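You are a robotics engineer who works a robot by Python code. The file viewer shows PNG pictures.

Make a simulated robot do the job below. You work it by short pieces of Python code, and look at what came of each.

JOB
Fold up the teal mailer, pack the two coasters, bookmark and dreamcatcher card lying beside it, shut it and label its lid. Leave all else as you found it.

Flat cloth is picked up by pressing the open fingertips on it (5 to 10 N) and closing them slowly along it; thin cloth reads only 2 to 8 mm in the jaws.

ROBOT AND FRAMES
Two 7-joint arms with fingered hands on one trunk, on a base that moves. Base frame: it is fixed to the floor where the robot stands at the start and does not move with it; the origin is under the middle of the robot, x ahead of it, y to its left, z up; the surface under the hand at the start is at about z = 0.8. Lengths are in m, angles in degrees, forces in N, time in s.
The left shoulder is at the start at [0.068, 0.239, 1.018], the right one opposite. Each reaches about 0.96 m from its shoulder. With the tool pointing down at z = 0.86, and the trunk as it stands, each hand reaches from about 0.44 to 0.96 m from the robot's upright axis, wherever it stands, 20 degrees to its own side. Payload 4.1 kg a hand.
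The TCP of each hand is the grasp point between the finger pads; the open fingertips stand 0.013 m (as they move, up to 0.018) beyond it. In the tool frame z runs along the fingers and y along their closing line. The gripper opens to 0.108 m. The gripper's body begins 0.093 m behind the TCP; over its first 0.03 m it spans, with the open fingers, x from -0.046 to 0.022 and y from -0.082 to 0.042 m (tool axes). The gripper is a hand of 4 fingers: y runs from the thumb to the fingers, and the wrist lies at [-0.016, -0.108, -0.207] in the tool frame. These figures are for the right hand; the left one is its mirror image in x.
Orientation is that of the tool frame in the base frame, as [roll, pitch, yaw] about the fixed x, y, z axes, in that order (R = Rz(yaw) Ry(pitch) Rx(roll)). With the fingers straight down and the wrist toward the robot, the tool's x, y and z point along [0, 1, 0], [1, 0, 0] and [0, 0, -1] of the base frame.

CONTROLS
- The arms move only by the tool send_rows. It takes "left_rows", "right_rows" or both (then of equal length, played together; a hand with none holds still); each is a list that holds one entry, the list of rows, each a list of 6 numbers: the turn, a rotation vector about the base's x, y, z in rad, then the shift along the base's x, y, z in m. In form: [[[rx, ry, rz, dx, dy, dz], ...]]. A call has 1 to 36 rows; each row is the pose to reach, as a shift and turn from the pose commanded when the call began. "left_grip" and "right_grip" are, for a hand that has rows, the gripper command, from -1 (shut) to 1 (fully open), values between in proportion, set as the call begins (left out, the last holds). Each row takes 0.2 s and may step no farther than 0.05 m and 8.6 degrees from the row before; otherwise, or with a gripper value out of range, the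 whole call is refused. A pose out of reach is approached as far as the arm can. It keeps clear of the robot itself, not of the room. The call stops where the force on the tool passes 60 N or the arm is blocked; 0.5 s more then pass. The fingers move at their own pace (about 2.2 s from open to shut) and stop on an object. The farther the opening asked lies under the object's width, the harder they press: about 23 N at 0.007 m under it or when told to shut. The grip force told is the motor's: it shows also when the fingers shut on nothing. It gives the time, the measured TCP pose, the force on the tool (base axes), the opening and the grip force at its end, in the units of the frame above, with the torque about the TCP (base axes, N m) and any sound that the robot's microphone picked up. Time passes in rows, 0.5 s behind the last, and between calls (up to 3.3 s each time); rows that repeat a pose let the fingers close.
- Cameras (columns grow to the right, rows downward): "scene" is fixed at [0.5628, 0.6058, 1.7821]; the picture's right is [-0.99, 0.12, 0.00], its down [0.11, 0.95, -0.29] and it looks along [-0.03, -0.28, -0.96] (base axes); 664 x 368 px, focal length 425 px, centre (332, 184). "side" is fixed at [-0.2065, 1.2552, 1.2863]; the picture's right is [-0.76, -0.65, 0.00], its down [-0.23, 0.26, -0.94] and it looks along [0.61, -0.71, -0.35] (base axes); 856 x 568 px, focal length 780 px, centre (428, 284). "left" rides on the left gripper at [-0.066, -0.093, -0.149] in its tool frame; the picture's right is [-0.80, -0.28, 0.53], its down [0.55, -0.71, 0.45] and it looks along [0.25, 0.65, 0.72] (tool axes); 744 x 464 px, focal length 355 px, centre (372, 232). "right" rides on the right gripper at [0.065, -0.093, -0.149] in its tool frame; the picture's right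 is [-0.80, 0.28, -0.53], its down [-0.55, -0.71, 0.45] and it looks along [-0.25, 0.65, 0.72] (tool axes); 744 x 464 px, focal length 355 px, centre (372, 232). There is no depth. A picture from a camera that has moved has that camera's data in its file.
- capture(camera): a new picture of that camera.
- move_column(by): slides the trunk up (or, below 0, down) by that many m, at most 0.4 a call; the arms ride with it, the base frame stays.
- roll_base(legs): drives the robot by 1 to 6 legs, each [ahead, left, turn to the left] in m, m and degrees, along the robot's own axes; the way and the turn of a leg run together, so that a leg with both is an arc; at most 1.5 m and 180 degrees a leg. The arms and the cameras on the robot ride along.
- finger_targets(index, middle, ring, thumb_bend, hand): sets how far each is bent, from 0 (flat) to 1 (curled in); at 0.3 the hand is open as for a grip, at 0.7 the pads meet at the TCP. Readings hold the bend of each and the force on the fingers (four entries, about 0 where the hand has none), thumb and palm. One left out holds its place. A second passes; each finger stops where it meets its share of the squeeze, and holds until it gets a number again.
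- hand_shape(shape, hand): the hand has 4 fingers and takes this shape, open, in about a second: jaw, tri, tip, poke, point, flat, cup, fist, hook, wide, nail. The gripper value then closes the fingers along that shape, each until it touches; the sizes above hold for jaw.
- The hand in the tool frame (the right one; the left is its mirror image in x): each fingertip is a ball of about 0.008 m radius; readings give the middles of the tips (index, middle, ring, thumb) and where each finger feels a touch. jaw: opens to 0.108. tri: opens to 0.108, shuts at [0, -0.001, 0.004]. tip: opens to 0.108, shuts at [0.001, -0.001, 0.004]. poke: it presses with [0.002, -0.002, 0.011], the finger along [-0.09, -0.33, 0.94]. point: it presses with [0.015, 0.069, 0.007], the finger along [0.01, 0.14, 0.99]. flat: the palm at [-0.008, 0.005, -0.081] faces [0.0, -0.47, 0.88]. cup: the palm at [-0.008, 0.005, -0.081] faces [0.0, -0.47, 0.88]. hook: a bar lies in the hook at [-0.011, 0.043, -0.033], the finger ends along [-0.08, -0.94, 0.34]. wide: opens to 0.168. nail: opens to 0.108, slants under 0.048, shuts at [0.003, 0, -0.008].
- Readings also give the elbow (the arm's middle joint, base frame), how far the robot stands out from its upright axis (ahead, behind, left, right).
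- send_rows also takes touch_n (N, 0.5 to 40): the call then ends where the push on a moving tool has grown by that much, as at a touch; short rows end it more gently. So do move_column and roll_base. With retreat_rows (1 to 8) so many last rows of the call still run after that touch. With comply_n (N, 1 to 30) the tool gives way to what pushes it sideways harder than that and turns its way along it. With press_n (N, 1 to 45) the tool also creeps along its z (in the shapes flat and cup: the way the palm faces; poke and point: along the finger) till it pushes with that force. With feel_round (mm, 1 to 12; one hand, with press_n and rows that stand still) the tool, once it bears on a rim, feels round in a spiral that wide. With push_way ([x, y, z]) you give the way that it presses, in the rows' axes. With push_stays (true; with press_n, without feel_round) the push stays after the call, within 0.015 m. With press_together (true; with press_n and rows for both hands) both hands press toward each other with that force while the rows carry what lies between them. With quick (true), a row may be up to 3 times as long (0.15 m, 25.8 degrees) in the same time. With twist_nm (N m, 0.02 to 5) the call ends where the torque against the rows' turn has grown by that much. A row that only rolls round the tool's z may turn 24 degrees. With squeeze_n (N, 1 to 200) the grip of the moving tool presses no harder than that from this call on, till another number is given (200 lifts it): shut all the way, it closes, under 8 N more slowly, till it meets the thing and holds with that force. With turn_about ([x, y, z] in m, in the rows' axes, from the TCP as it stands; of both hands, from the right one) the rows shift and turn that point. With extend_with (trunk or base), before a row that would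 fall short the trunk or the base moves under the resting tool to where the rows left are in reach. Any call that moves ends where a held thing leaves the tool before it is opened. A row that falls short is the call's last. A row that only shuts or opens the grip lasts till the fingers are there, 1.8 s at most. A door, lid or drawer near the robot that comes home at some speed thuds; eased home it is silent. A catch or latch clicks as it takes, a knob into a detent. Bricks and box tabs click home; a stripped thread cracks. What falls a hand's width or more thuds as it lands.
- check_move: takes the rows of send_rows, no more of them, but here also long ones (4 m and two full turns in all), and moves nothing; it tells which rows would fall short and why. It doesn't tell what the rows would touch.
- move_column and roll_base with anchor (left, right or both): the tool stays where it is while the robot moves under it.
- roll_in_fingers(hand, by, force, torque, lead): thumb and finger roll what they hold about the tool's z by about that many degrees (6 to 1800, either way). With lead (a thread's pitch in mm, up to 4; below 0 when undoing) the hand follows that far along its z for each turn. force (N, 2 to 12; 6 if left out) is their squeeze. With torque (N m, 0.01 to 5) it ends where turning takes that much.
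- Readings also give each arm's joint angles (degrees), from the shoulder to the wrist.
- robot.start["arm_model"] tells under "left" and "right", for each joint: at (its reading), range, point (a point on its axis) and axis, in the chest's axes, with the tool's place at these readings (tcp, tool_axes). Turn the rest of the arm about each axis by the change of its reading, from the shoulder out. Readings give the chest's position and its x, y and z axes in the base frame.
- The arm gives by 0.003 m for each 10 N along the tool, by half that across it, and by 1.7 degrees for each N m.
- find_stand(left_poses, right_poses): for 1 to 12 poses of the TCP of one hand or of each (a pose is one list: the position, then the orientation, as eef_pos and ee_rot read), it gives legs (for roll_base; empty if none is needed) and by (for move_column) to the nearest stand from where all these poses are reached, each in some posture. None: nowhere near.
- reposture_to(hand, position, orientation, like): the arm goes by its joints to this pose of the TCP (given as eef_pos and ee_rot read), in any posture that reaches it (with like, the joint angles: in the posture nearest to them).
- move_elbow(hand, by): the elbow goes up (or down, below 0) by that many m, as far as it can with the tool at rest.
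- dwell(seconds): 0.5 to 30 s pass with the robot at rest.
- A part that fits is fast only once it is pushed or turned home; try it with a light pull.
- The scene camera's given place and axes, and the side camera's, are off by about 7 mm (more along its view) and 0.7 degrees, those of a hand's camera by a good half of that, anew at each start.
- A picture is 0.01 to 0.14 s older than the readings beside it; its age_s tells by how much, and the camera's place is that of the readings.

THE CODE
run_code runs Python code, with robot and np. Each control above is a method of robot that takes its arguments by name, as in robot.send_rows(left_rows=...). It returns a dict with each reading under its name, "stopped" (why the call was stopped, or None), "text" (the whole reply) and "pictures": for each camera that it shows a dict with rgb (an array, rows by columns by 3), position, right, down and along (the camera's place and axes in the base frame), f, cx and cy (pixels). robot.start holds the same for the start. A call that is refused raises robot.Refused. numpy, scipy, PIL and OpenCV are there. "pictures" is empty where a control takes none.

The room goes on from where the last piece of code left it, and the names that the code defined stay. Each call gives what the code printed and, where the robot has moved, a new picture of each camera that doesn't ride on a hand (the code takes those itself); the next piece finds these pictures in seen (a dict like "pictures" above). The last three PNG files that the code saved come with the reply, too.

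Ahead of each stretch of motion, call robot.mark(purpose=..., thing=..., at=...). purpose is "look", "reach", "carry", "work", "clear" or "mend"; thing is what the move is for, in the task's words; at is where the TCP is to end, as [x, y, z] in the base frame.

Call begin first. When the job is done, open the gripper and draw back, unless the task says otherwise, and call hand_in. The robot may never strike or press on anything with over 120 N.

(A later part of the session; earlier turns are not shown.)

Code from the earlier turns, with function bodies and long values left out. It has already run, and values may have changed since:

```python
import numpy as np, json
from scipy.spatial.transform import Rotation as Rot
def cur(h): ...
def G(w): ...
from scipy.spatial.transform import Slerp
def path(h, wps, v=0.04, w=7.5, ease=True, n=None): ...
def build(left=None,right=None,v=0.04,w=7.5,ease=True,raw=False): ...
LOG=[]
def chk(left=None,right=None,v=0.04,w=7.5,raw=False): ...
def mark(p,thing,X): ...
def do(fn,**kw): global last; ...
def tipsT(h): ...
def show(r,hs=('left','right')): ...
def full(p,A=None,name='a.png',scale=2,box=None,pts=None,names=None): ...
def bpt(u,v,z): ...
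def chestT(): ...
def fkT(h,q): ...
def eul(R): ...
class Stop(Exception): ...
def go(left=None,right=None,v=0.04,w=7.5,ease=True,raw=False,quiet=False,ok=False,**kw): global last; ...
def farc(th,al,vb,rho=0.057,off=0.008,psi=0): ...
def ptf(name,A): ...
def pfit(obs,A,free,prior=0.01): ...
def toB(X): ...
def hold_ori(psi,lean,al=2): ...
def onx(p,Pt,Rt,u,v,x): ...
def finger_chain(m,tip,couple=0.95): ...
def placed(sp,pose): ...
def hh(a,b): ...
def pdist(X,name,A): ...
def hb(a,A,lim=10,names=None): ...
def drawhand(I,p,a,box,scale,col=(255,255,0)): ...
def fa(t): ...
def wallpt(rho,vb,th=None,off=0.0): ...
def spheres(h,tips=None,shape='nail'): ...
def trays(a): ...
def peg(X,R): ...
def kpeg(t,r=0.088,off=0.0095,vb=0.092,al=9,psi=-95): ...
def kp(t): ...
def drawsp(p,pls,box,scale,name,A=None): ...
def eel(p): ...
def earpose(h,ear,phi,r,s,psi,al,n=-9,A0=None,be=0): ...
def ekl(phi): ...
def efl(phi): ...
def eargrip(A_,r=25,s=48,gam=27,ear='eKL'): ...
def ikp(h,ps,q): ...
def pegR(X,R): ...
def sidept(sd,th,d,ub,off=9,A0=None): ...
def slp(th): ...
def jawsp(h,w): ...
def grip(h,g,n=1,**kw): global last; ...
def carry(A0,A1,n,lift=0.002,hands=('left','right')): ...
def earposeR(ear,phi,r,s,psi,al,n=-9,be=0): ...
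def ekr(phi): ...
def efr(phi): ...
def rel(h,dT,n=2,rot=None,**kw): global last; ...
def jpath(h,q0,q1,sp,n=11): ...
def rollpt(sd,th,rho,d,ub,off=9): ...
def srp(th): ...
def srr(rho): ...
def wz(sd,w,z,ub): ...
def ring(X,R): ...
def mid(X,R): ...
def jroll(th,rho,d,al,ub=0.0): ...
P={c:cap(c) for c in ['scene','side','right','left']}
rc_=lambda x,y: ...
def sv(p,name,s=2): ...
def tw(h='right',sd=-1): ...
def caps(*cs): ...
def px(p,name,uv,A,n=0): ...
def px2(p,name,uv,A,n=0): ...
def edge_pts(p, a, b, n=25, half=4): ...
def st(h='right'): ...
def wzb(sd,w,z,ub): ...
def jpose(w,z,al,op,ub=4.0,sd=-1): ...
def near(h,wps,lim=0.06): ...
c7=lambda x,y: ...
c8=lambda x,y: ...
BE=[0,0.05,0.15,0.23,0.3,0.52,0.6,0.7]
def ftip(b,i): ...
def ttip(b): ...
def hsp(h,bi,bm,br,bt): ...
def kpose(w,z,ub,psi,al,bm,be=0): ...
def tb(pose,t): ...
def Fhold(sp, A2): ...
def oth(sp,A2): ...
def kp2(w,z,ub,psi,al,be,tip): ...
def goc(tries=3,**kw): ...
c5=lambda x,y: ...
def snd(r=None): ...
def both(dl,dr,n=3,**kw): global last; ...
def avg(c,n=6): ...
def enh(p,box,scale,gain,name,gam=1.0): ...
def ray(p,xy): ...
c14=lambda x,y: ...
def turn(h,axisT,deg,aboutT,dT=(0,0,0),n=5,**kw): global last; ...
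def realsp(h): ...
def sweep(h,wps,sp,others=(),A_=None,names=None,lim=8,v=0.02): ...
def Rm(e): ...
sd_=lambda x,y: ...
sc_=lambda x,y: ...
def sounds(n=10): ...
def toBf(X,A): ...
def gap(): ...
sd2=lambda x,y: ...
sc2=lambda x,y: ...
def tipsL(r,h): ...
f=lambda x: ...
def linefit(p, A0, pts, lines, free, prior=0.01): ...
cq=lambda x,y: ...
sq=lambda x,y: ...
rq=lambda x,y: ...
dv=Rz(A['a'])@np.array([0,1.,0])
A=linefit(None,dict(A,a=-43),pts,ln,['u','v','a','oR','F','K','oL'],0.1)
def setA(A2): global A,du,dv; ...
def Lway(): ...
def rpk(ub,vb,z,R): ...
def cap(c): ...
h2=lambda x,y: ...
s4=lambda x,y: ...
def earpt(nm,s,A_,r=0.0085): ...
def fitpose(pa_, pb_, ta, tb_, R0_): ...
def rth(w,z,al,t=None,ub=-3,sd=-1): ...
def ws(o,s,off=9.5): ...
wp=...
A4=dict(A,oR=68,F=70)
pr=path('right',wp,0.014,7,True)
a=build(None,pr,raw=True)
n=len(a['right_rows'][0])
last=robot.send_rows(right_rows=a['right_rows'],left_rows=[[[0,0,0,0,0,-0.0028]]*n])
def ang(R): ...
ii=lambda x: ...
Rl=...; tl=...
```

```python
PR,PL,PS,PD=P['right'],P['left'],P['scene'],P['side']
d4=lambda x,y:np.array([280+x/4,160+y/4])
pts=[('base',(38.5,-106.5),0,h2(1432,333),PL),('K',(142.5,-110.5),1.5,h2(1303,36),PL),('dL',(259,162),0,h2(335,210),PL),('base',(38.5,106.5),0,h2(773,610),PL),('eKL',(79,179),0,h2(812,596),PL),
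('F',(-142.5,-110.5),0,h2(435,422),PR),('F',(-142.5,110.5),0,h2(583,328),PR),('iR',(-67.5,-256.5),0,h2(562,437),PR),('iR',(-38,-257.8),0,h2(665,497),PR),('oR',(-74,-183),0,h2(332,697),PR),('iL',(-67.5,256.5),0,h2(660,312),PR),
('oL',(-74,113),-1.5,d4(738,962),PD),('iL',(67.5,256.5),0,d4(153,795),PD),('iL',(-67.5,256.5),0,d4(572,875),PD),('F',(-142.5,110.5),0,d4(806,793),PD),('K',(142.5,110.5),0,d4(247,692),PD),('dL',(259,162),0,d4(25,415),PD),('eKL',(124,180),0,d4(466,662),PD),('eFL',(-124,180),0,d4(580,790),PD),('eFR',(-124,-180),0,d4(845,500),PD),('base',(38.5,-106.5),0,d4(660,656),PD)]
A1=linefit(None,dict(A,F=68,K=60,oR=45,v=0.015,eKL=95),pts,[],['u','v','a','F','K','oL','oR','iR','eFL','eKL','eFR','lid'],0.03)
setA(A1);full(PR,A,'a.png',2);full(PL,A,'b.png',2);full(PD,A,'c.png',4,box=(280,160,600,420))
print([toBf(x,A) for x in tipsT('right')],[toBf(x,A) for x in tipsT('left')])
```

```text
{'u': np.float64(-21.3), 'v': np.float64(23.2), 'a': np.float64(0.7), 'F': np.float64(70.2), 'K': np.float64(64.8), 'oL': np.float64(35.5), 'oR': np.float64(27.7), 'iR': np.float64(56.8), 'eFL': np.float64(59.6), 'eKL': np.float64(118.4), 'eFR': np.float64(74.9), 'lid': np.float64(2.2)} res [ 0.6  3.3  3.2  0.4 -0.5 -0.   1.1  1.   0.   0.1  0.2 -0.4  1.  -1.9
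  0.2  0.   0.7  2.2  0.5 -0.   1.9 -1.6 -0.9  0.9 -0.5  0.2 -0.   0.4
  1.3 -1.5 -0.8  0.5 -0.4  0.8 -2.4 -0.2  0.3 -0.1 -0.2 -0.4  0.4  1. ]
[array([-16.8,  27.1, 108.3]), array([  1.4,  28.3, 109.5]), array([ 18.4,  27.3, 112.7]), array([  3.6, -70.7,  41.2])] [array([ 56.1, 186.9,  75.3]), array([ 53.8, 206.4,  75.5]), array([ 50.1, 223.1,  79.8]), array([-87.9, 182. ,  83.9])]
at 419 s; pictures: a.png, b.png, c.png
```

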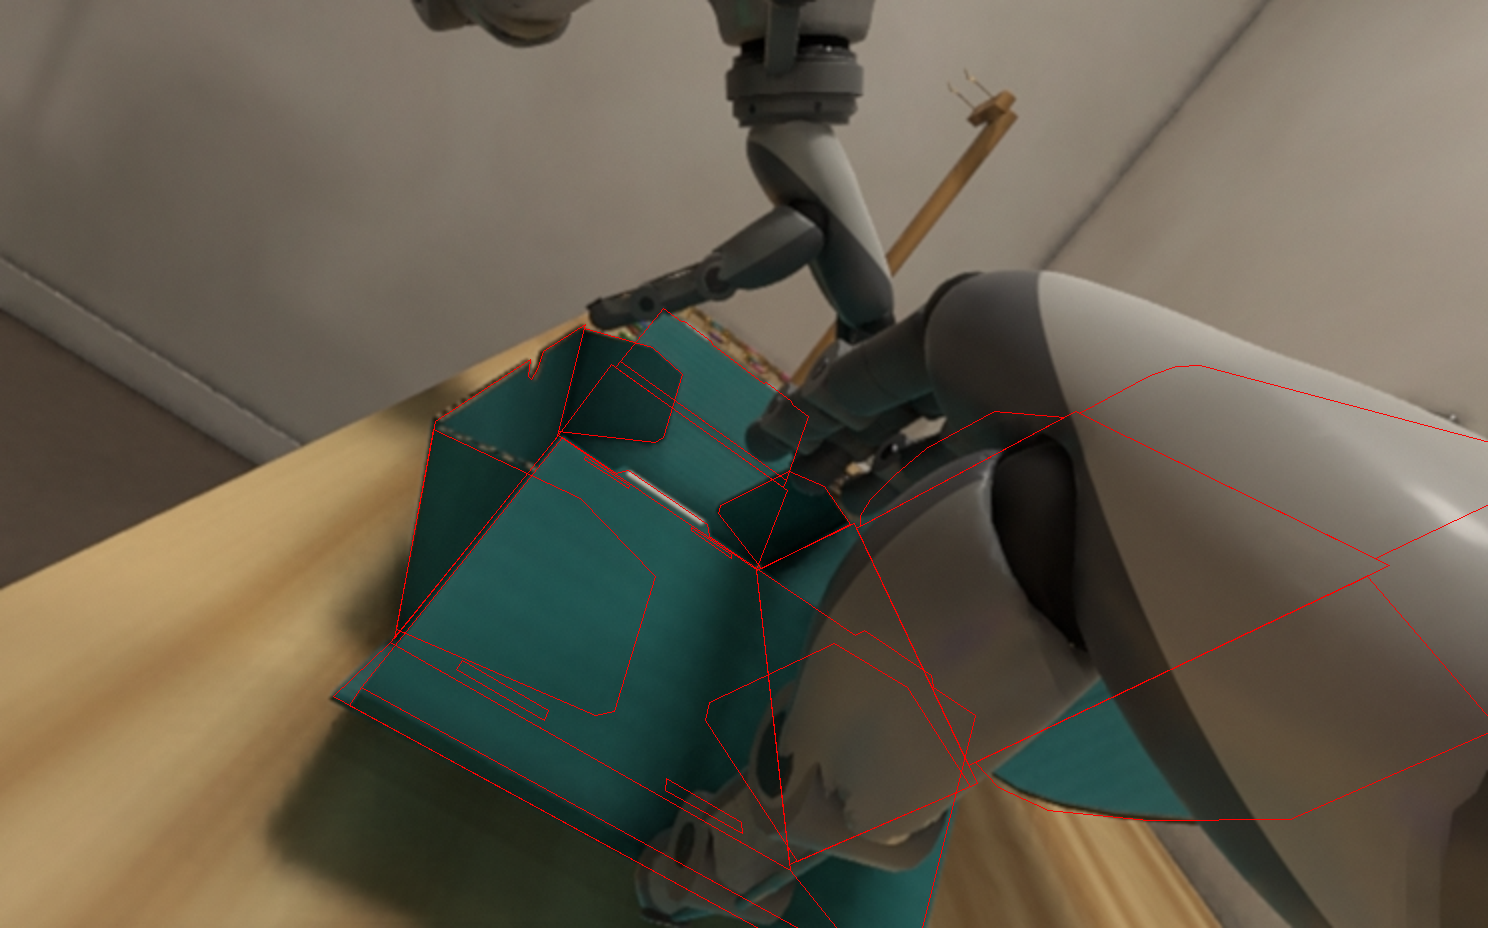

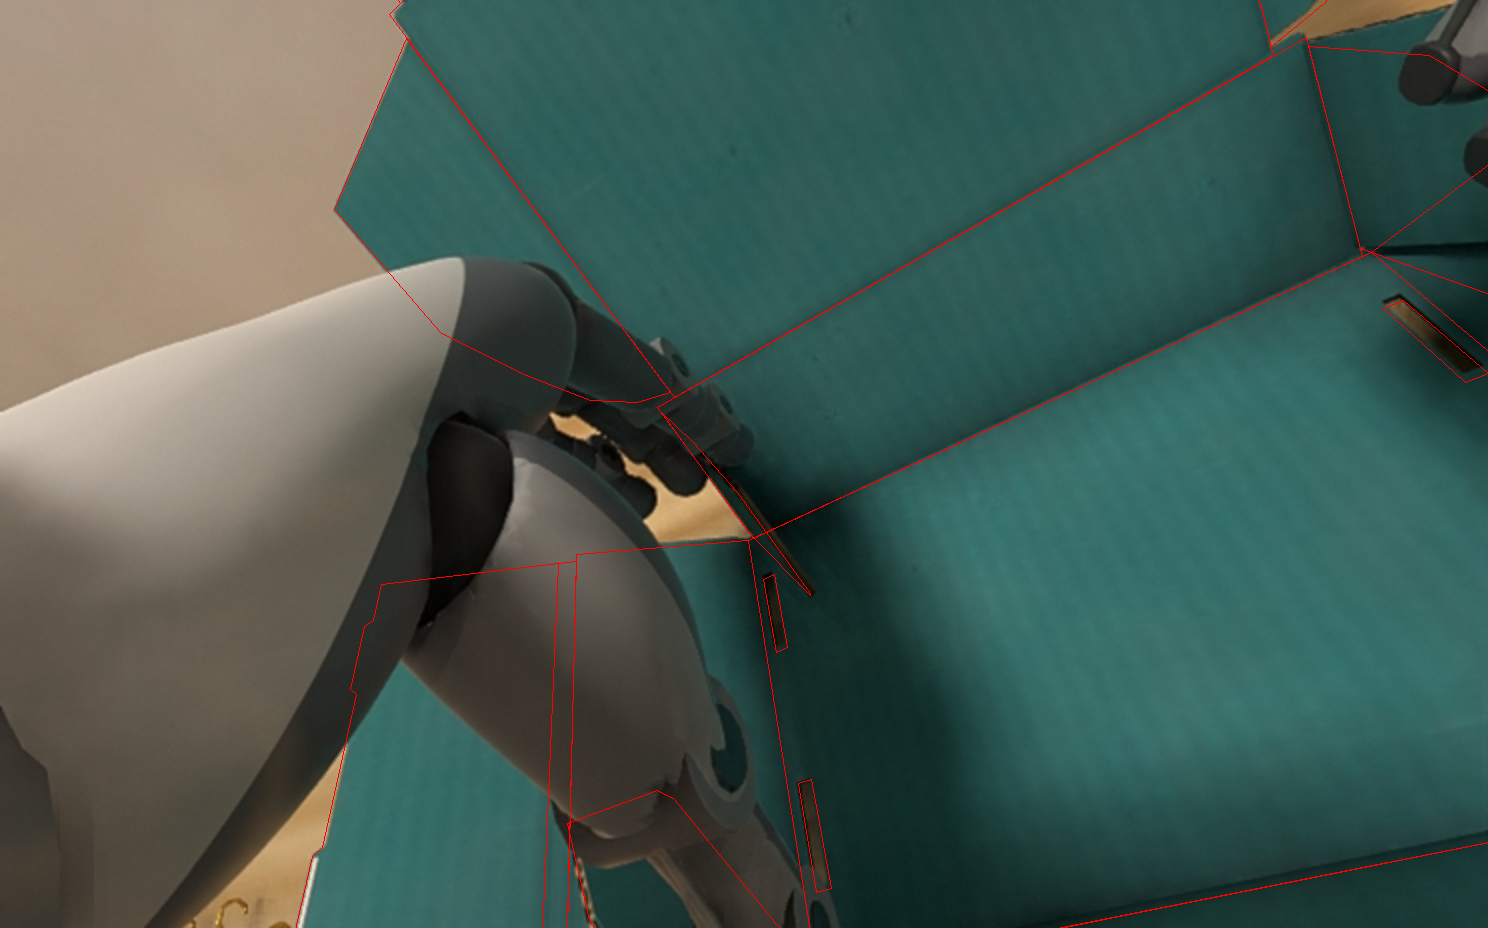

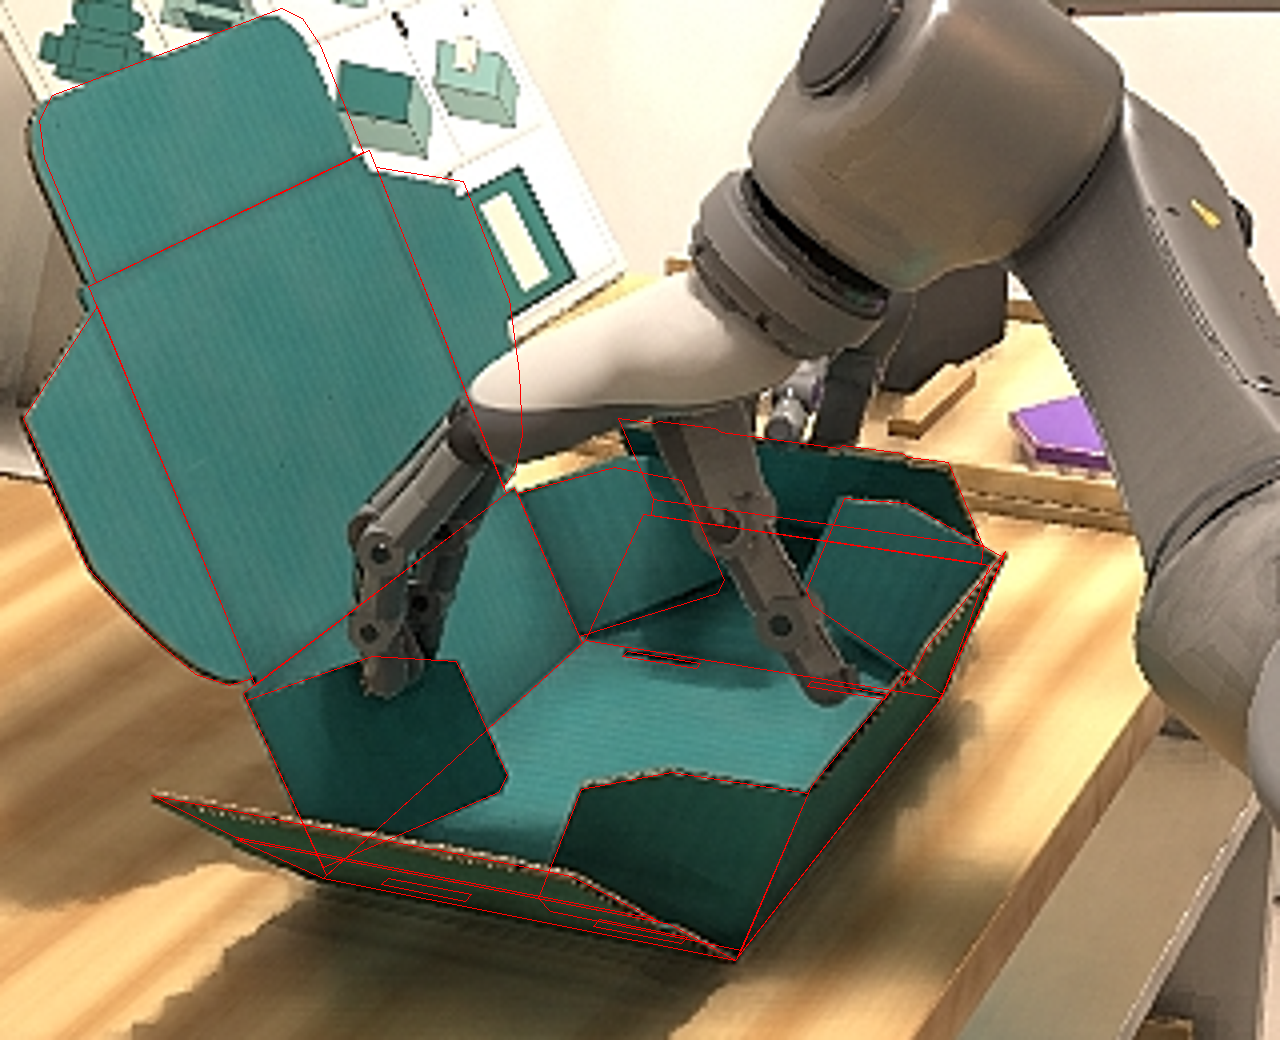

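```python
Ae=dict(A,eKL=97);Ar=dict(A,eKL=79)
Lg=eargrip(Ae,r=36,s=45,gam=25);print(Lg[0],ang(Lg[1]))
XL,RL=cur('left')
sl=Slerp([0,1],Rot.from_matrix([RL,Lg[1]]))
wl=[(XL+[0,0,0.03],RL),(Lg[0]+[-0.012,0,0.062],sl(0.7).as_matrix()),(Lg[0]+[-0.003,0,0.045],Lg[1]),Lg]
sweep('left',wl,jawsp('left',0.045),[realsp('right')],A_=Ar,v=0.02,lim=10)
for Kk in (65,75,87):
    A5=dict(A,eKL=97,K=Kk,F=80);g=eargrip(A5,r=36,s=45,gam=25);print(Kk,hb(placed(jawsp('left',0.003),g),A5,12),ikp('left',g,np.array([30,40,-30,80,90,-60,-40.])))
chk(left=wl)
```

```text
[0.02654847 0.12679909 0.85247243] (-83, -3, 0)
[-26, 97, 902] [141] {}
[-26, 97, 909] [140] {}
[-25, 98, 910] [138] {}
[-23, 99, 911] [136] {}
[-21, 102, 912] [136] {}
[-18, 104, 912] [135] {}
[-14, 108, 913] [136] {}
[-10, 111, 913] [137] {}
[-6, 114, 914] [138] {}
[-2, 118, 914] [139] {}
[2, 121, 914] [140] {}
[6, 123, 914] [140] {}
[9, 125, 914] [140] {}
[12, 126, 914] [140] {}
[15, 127, 914] [139] {}
[17, 127, 914] [137] {}
[18, 127, 912] [135] {}
[20, 127, 910] [134] {}
[21, 127, 906] [132] {}
[23, 127, 901] [131] {}
[24, 127, 895] [130] {}
[25, 127, 877] [129] {'eKL': (3, 't3')}
[27, 127, 852] [131] {'K': (7, 'r3'), 'eKL': (6, 't3')}
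65 {'K': (9, 'r3'), 'eKL': (-1, 't3')} (array([ 58.,  29., -48.,  60.,  87., -69., -54.]), 0.0, 46)
75 {'K': (9, 'r3'), 'eKL': (-1, 't3')} (array([ 52.,  34., -49.,  76.,  78., -60., -49.]), 0.0, 55)
87 {'K': (9, 'r3'), 'eKL': (-1, 't3')} (array([ 44.,  36., -48.,  87.,  63., -51., -45.]), 0.0, 57)
rows [16]
every row is in reach
left fingertips at the last pose, as now bent (base frame): [[0.469, 0.524, 0.846], [0.486, 0.531, 0.846], [0.502, 0.537, 0.85], [0.429, 0.661, 0.866]]
at 422 s; pictures: scene, side
```

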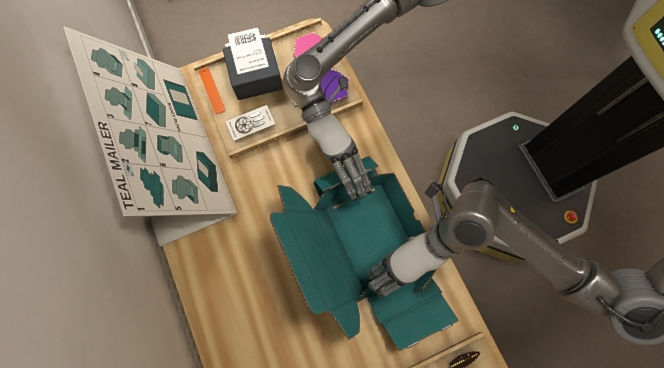

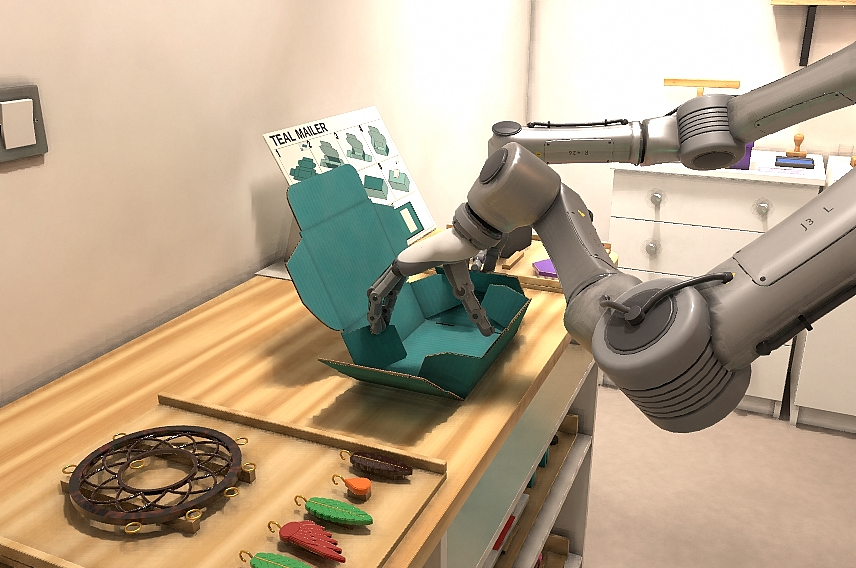

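```python
mark('reach','teal mailer back-left ear',Lg[0])
goc(left=wl,v=0.03,w=8,left_grip=G(0.058))
caps('right','left','side','scene');full(P['left'],Ar,'a.png',2);full(P['right'],Ar,'b.png',2);full(P['scene'],Ar,'c.png',4,box=(250,100,500,360))
```

```text
t 425.6 stopped: None
  left T [ 26.2 126.9 852.8] rot [-177.0, 0.3, 23.6] F [-1.   0.2  0. ] w 0.0581 ff [0.0, 0.0, 0.0, 0.0, 0.0, 0.1] q [59.2, 29.8, -49.9, 61.0, 88.8, -67.9, -53.7]
  right T [ -25.5 -114.3  877.6] rot [145.1, 0.0, -159.7] F [ 0.3  0.  -0.5] w 0.106 ff [0.0, 0.0, 0.0, 0.0, 0.1, 0.0] q [51.0, 33.6, -38.6, 55.3, 126.6, -73.7, -87.2]
at 426 s; pictures: scene, side, a.png, b.png, c.png
```

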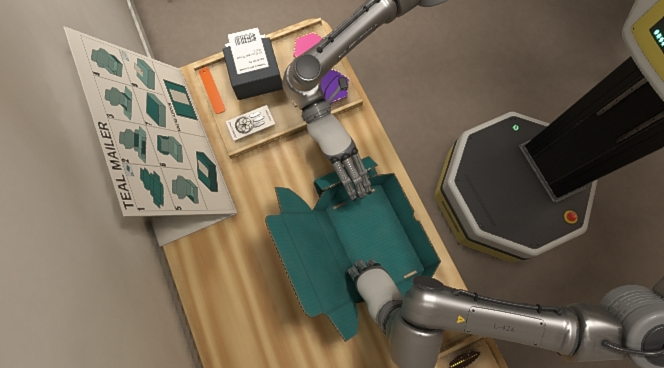

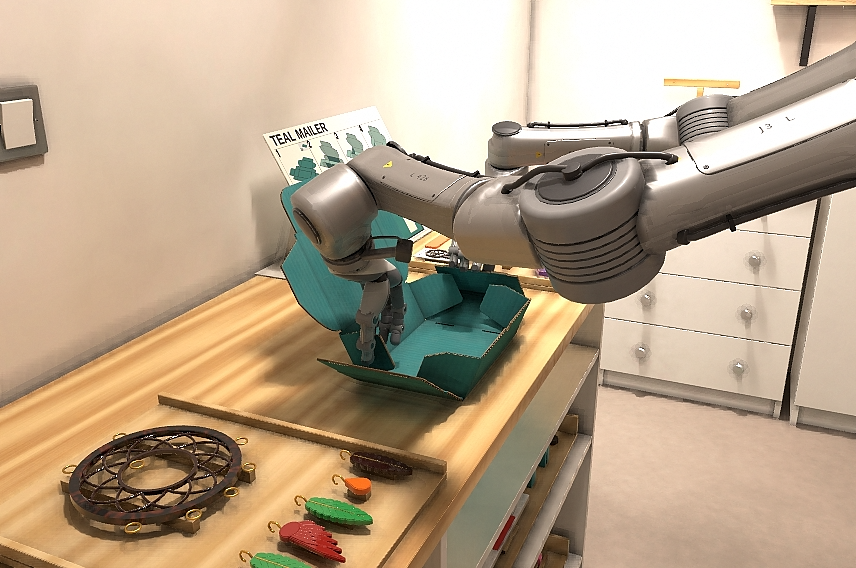

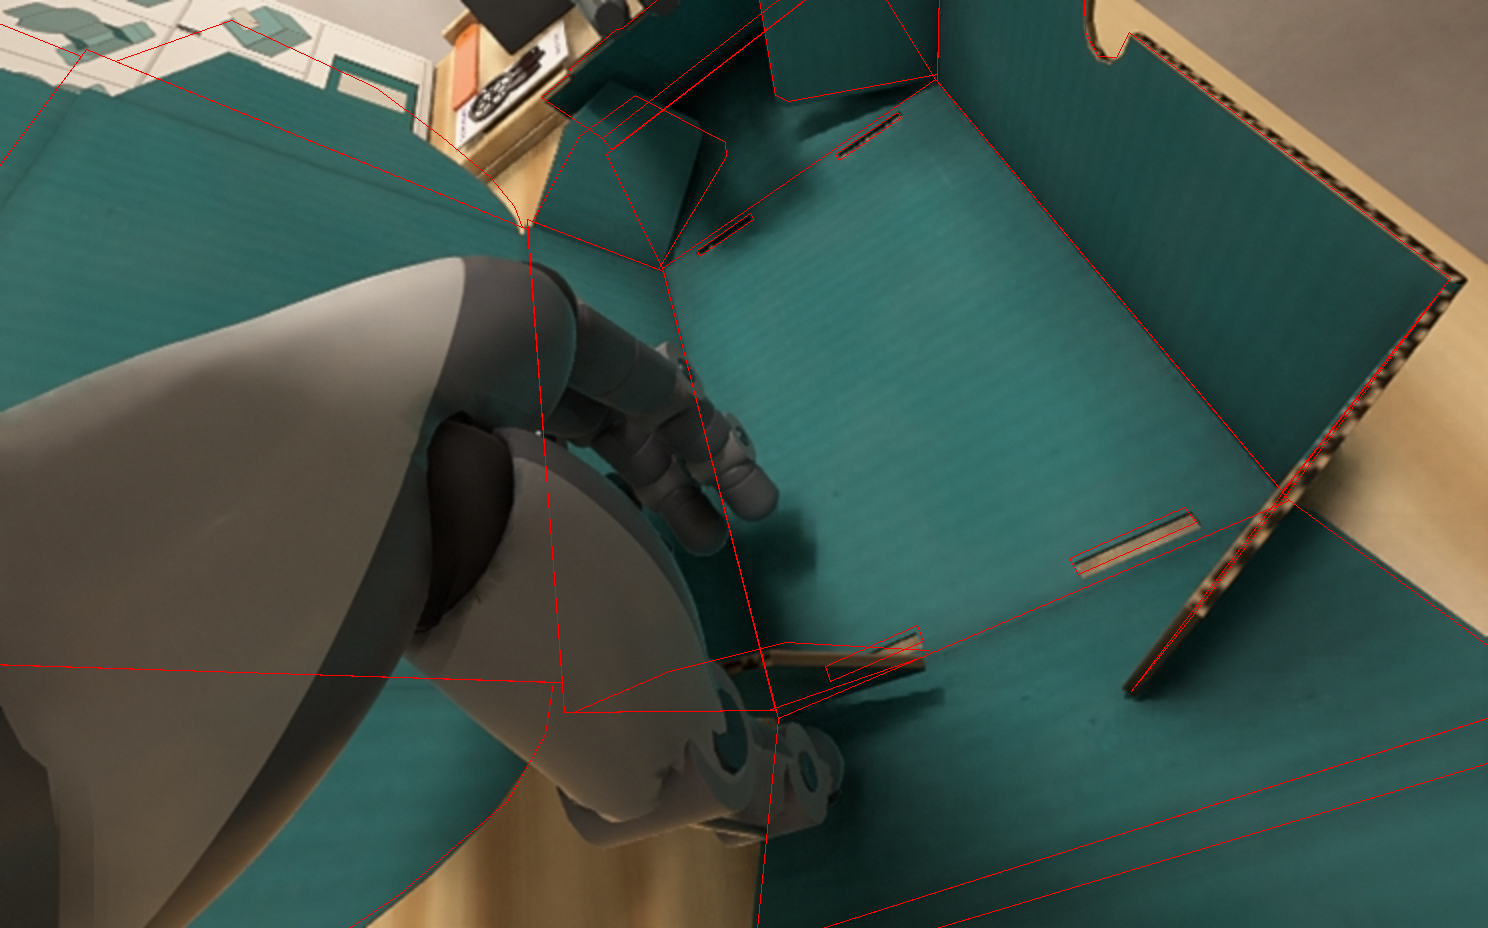

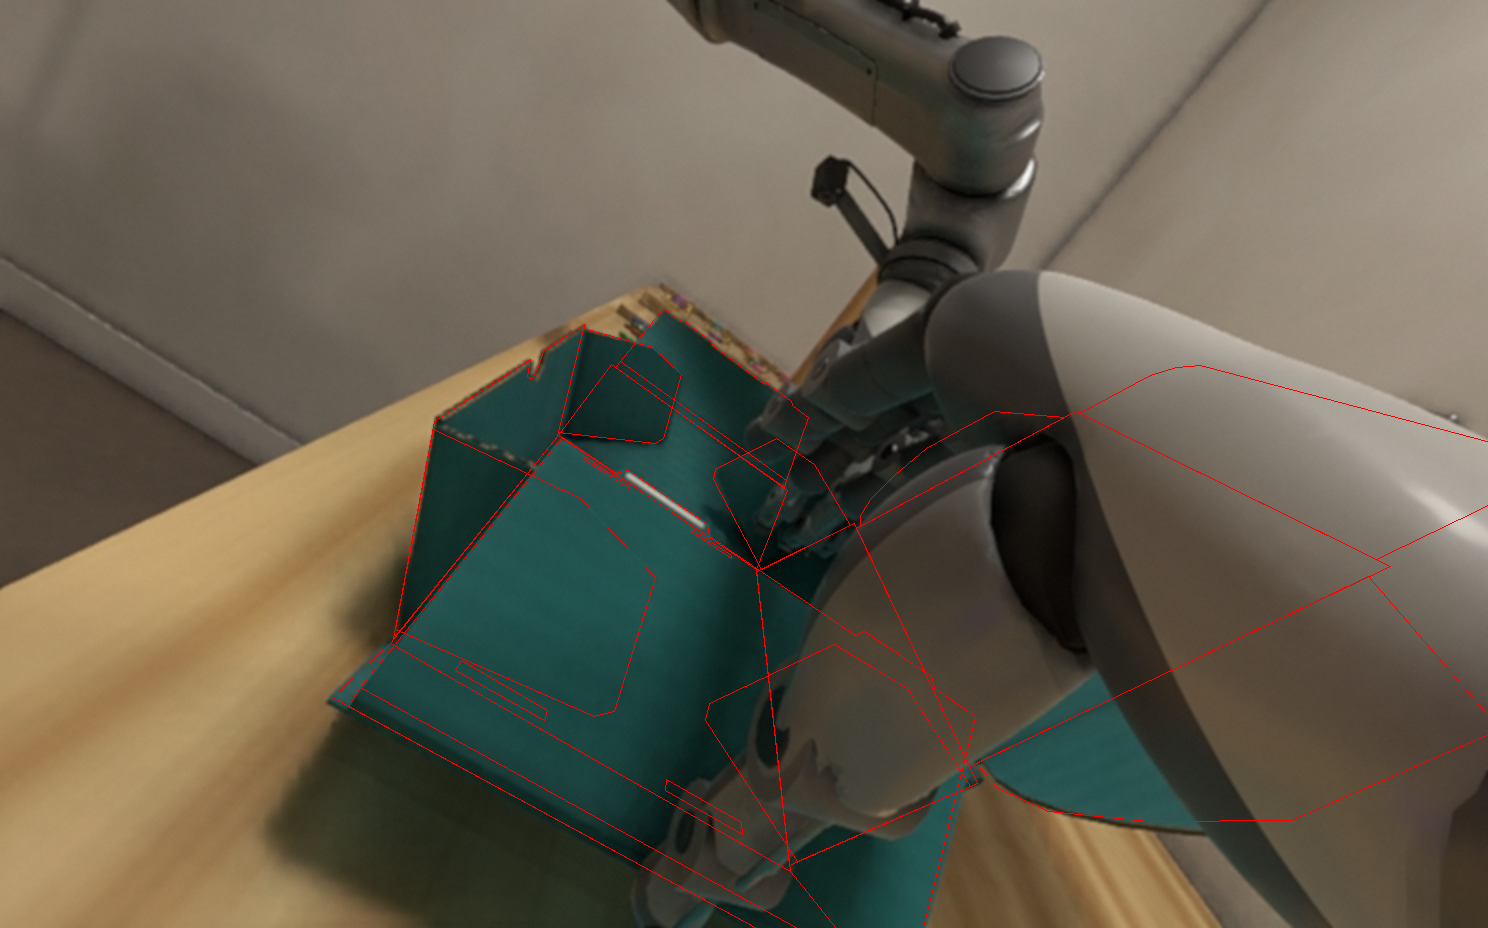

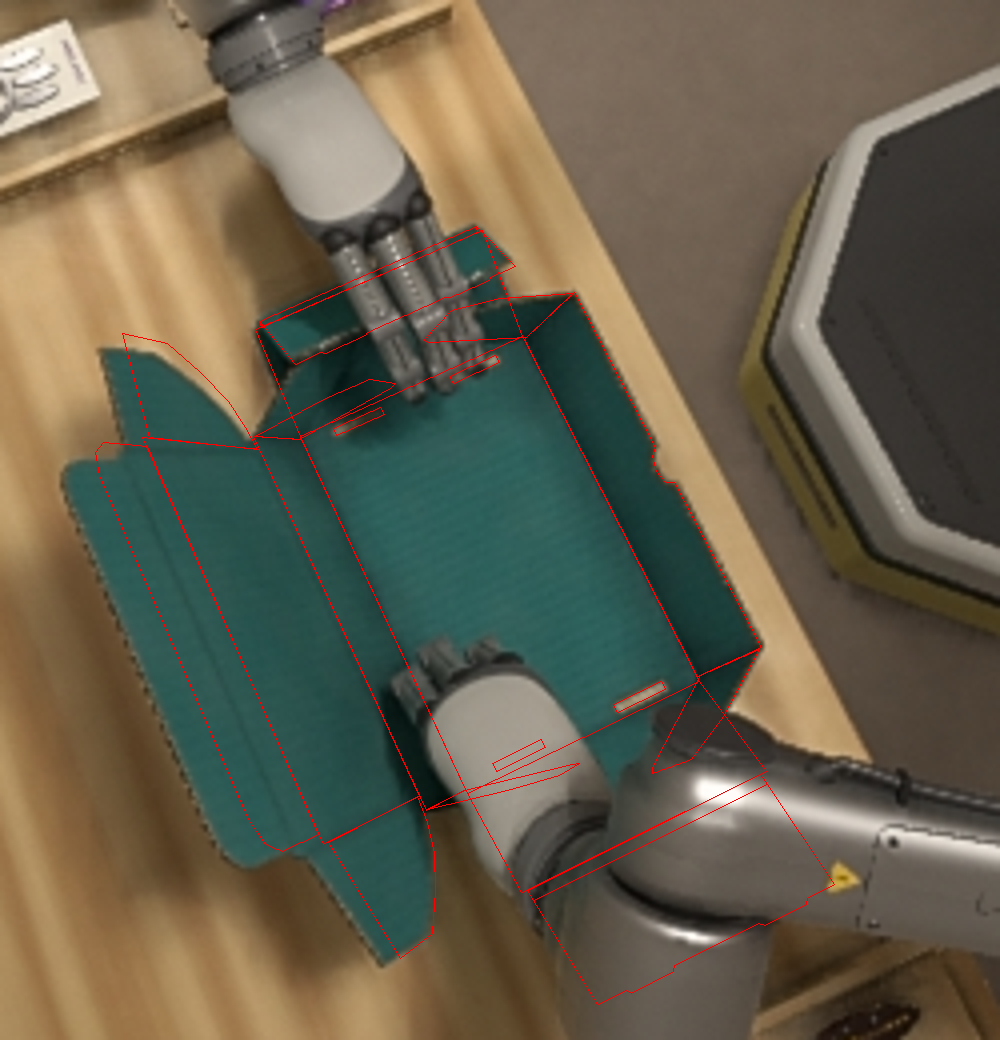

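```python
grip('left',-1,squeeze_n=200)
wp=[rth(-79,27,35,ub=0),rth(-72,16,35,ub=0),rth(-60,17,35,ub=0),rth(*ws(42,52),35,ub=0),rth(*ws(55,50),35,ub=0),rth(*ws(72,46),35,ub=0)]
spR=spheres('right',np.array(last['right_fingertips']),'jaw')
print([hh(placed(spR,x),realsp('left'))[0] for x in wp])
mark('work','teal mailer right wall',wp[-1][0])
pr=path('right',wp,0.012,7,True)
a=build(None,pr,raw=True);n=len(a['right_rows'][0])
last=robot.send_rows(right_rows=a['right_rows'],left_rows=[[[0,0,0,0,0,-0.0025]]*n]);LOG.append(last);show(last)
A4=dict(A,oR=72,eKL=97,lid=0,eKR=82,eFR=82)
caps('right','left','side','scene');full(P['left'],A4,'a.png',2);full(P['right'],A4,'b.png',2);full(P['scene'],A4,'c.png',4,box=(250,100,500,360))
```

```text
t 428.5 stopped: None
  left T [ 27.3 127.7 851.6] rot [-177.0, 0.2, 23.7] F [-0.1  0.1 -0.2] w 0.0 ff [11.8, 5.4, 1.1, 0.0, 18.2, 0.0] q [59.1, 29.9, -49.9, 61.1, 88.8, -67.9, -53.6]
     touch T [[21.9, 128.9, 847.3], [36.9, 131.5, 848.5], [53.4, 135.2, 852.5], [26.9, 131.8, 849.1]]
  right T [ -25.7 -114.4  877.7] rot [145.1, 0.1, -159.8] F [-0.2 -0.6 -0.2] w 0.1063 ff [0.0, 0.0, 0.0, 0.1, 0.0, 0.0] q [51.0, 33.6, -38.6, 55.3, 126.6, -73.7, -87.2]
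[146, 142, 130, 113, 103, 89]
t 430.9 stopped: None
  left T [ 28.1 129.5 850.7] rot [-177.1, -0.1, 23.9] F [1.4 1.9 3.1] w 0.0 ff [14.9, 5.8, 1.2, 0.0, 23.7, 0.0] q [59.0, 29.9, -49.9, 60.9, 88.6, -67.6, -53.8]
     touch T [[19.4, 130.4, 846.9], [36.5, 134.2, 848.3], [54.0, 136.6, 851.6], [27.6, 134.8, 848.3]]
  right T [-26.9 -65.5 880. ] rot [145.2, -0.2, -162.4] F [-0.6 -2.3 -0.3] w 0.1036 ff [0.1, 0.0, 0.0, 0.1, 2.1, 0.1] q [50.3, 32.3, -41.2, 62.1, 125.0, -64.7, -81.8]
     touch T [None, None, None, [-21.6, -112.6, 859.7]]
at 431 s; pictures: scene, side, a.png, b.png, c.png
```

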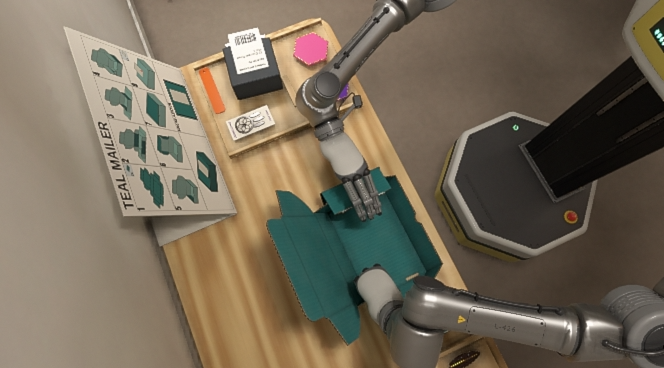

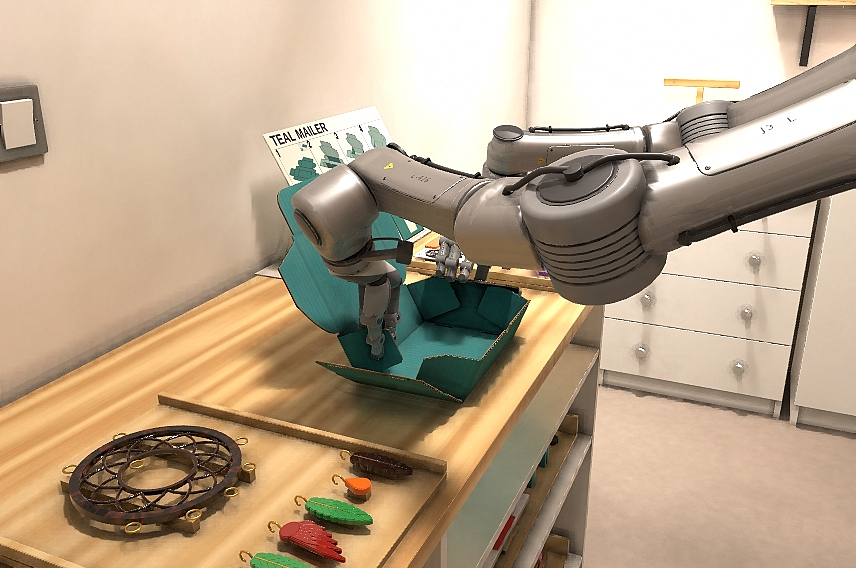

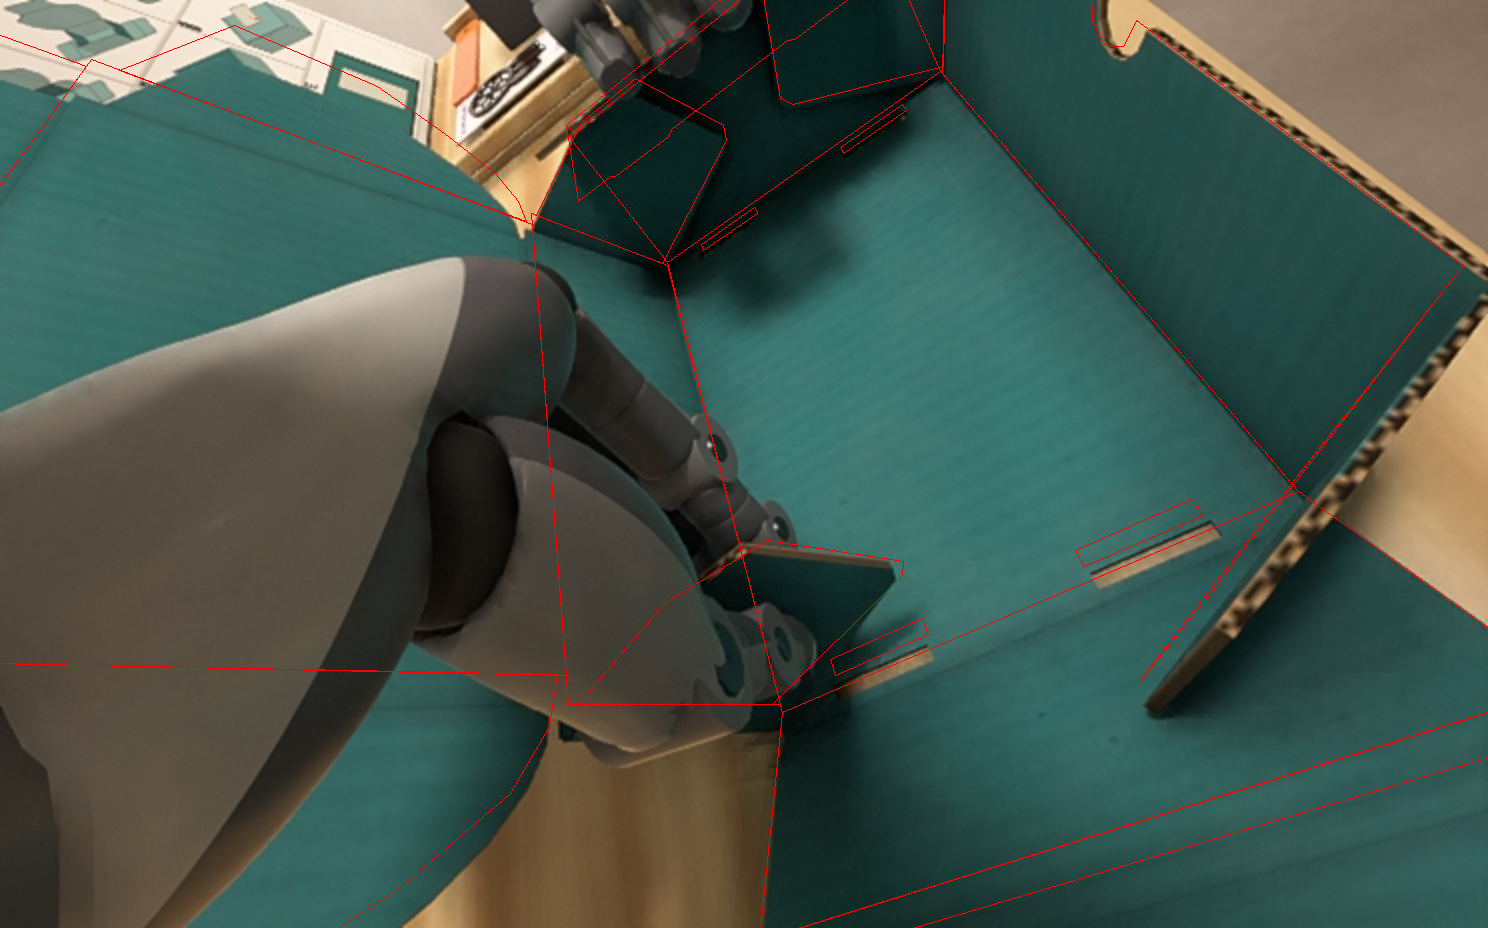

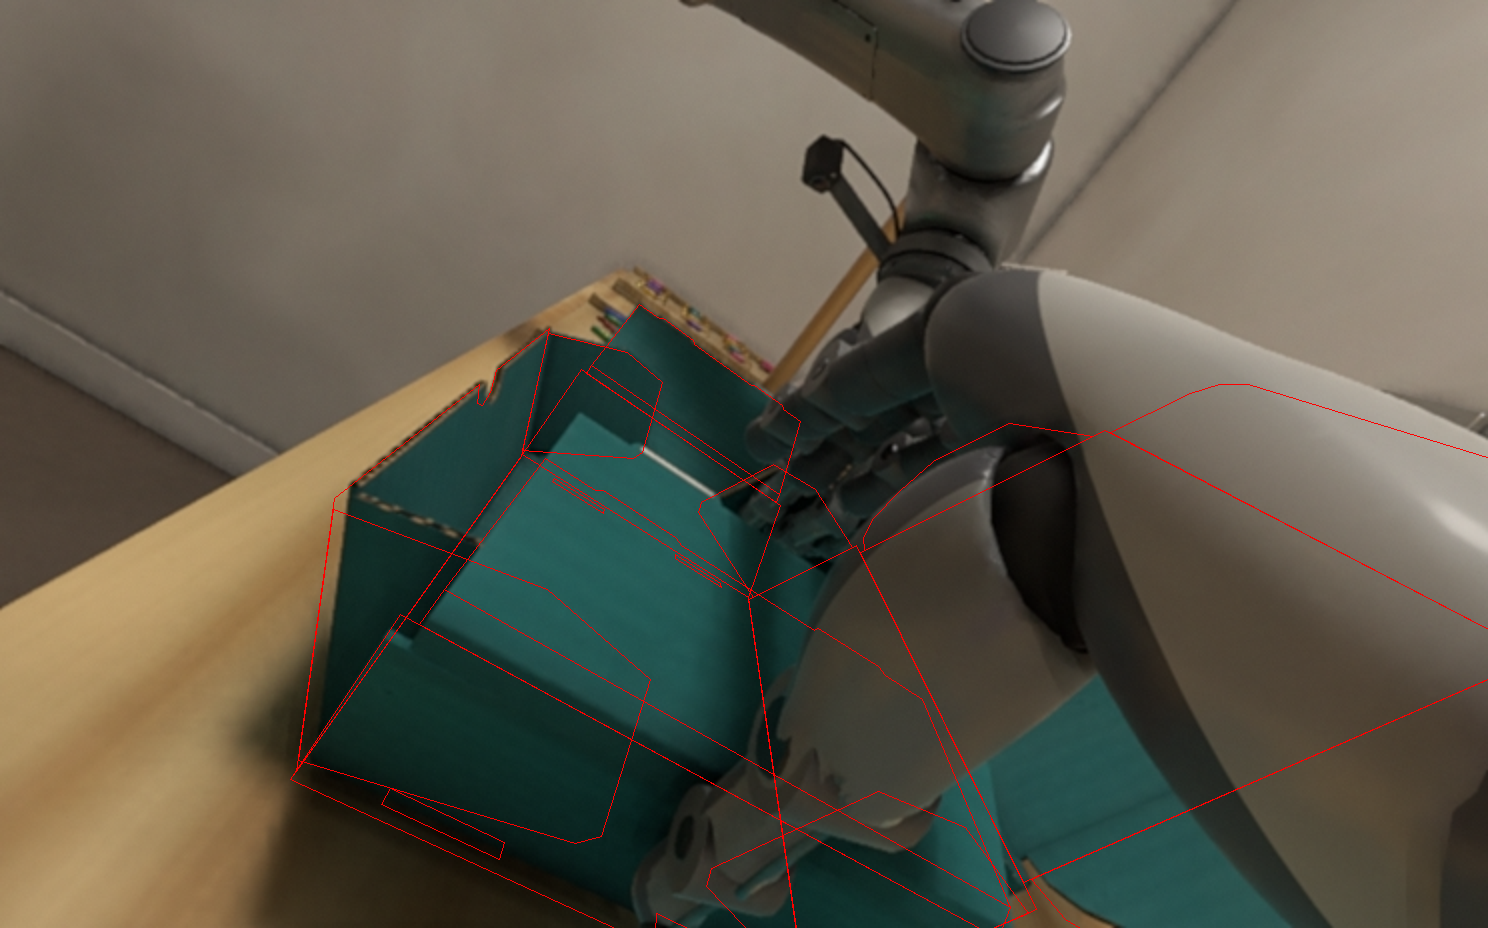

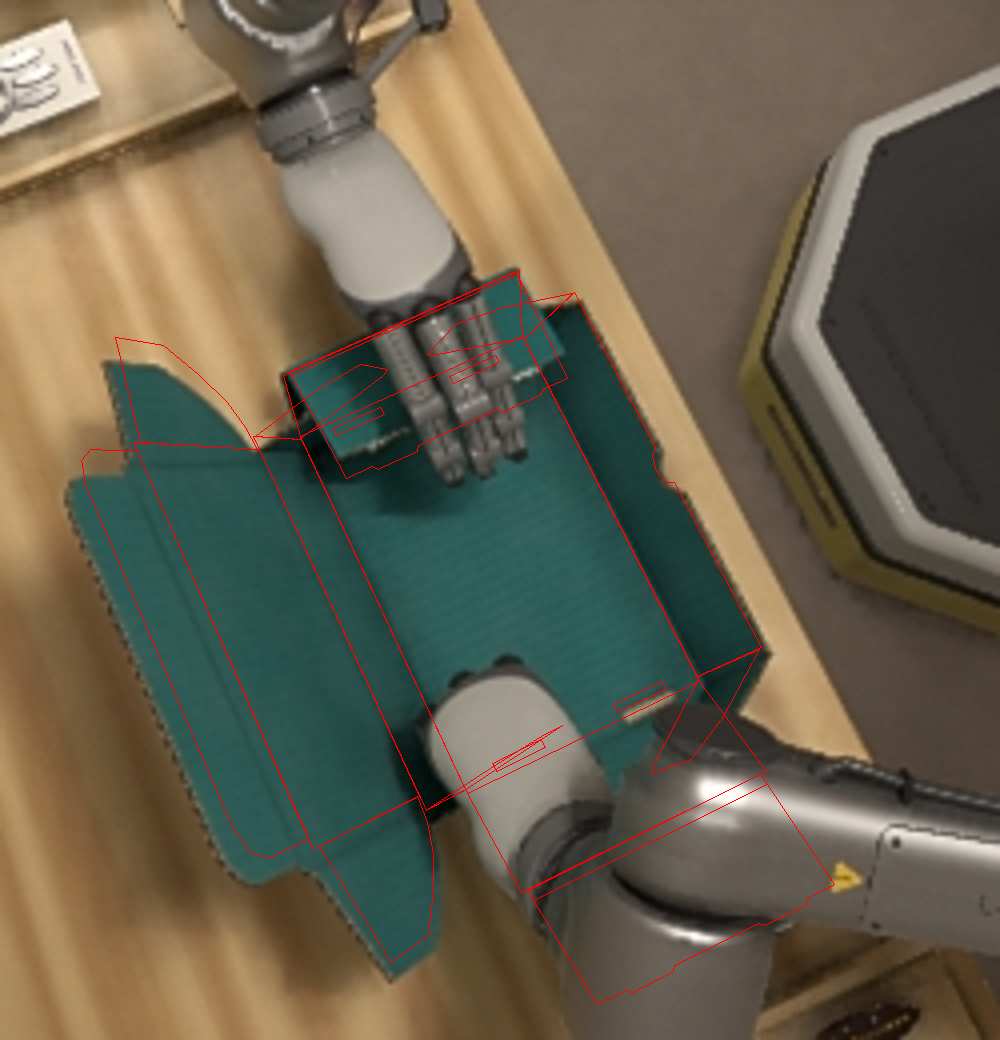

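```python
PR,PL,PS=P['right'],P['left'],P['scene']
pts=[('base',(-38.5,106.5),1.5,h2(1157,553),PL),('base',(38.5,-106.5),1.5,h2(730,238),PL),('base',(-38.5,-106.5),1.5,h2(877,135),PL),('K',(142.5,-110.5),1.5,h2(528,226),PL),('eKL',(124,180),0,h2(745,548),PL),('F',(-142.5,11),0,h2(1148,32),PL),
('F',(-142.5,-110.5),0,h2(351,487),PR),('F',(-142.5,110.5),0,h2(547,330),PR),('iR',(-67.5,-256.5),0,h2(579,413),PR),('oR',(-74,-183),0,h2(388,635),PR),('oR',(-74,-113),0,h2(315,750),PR),
('F',(-142.5,110.5),0,s4(769,655),PS),('F',(-142.5,-110.5),0,s4(583,302),PS),('base',(-38.5,106.5),0,s4(648,708),PS),('K',(142.5,-110.5),0,s4(258,448),PS),('dR',(259,-162),0,s4(106,361),PS),('dL',(259,162),0,s4(392,982),PS),('oR',(74,-183),0,s4(280,372),PS)]
A1=linefit(None,A4,pts,[],['u','v','a','F','K','oR','iR','eKL','lid','z','roll'],0.05)
setA(A1)
print([toBf(x,A) for x in tipsT('right')],[toBf(x,A) for x in tipsT('left')])
```

```text
{'u': np.float64(-21.8), 'v': np.float64(30.4), 'a': np.float64(1.0), 'F': np.float64(70.2), 'K': np.float64(61.5), 'oR': np.float64(64.0), 'iR': np.float64(46.2), 'eKL': np.float64(103.6), 'lid': np.float64(1.8), 'z': np.float64(-0.0), 'roll': np.float64(-0.2)} res [-0.8  0.2 -0.  -0.9 -0.4 -0.2  0.7  1.2  0.3 -0.1  3.  -0.2  0.7 -1.
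  1.8 -2.1 -0.2 -0.1  0.4  0.4 -3.4  3.4  0.1  1.  -0.9  0.1 -0.3 -0.
 -1.2  1.1  1.1 -0.4 -0.7  0.7  0.4  0.8]
[array([-14.9,  69.1, 110.5]), array([  3.3,  69.5, 111.6]), array([ 20.2,  67.6, 114.6]), array([  0.2, -30.8,  42.8])] [array([ 43.5, 207. ,  46. ]), array([ 62.6, 210.2,  46.9]), array([ 79.2, 212. ,  50.6]), array([ 49.2, 221.4,  48.8])]
at 431 s; pictures: none, as the robot has not moved
```

```python
hk=bpt(0.074,0,0.8015)
X,R=cur('left');Q=Rot.from_rotvec(dv*np.radians(-25)).as_matrix()
mark('work','teal mailer back wall',hk+Q@(X-hk))
turn('left',dv,-25,hk,dT=(0,0,-0.001),n=7)
A4=dict(A,K=86.5)
caps('right','left','side','scene');full(P['left'],A4,'a.png',2);full(P['right'],A4,'b.png',2);full(P['scene'],A4,'c.png',4,box=(250,100,500,360))
```

```text
t 432.8 stopped: None
  left T [  8.7 127.4 836.7] rot [-179.8, -24.7, 24.5] F [-0.1  1.9  3.7] w 0.0 ff [14.6, 5.2, 1.2, 0.0, 22.1, 0.0] q [44.8, 39.0, -53.2, 90.1, 60.7, -45.6, -40.8]
     touch T [[2.2, 127.5, 829.2], [17.6, 131.0, 837.4], [31.4, 134.6, 848.8], [9.5, 132.8, 833.5]]
  right T [-27.1 -65.4 879.9] rot [145.1, -0.2, -162.5] F [-0.8 -2.  -0.6] w 0.1016 ff [0.0, 0.1, 0.0, 0.0, 1.6, 0.0] q [50.4, 32.3, -41.1, 62.0, 125.1, -64.8, -81.8]
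     touch T [None, None, None, [-19.7, -107.7, 850.0]]
at 434 s; pictures: scene, side, a.png, b.png, c.png
```

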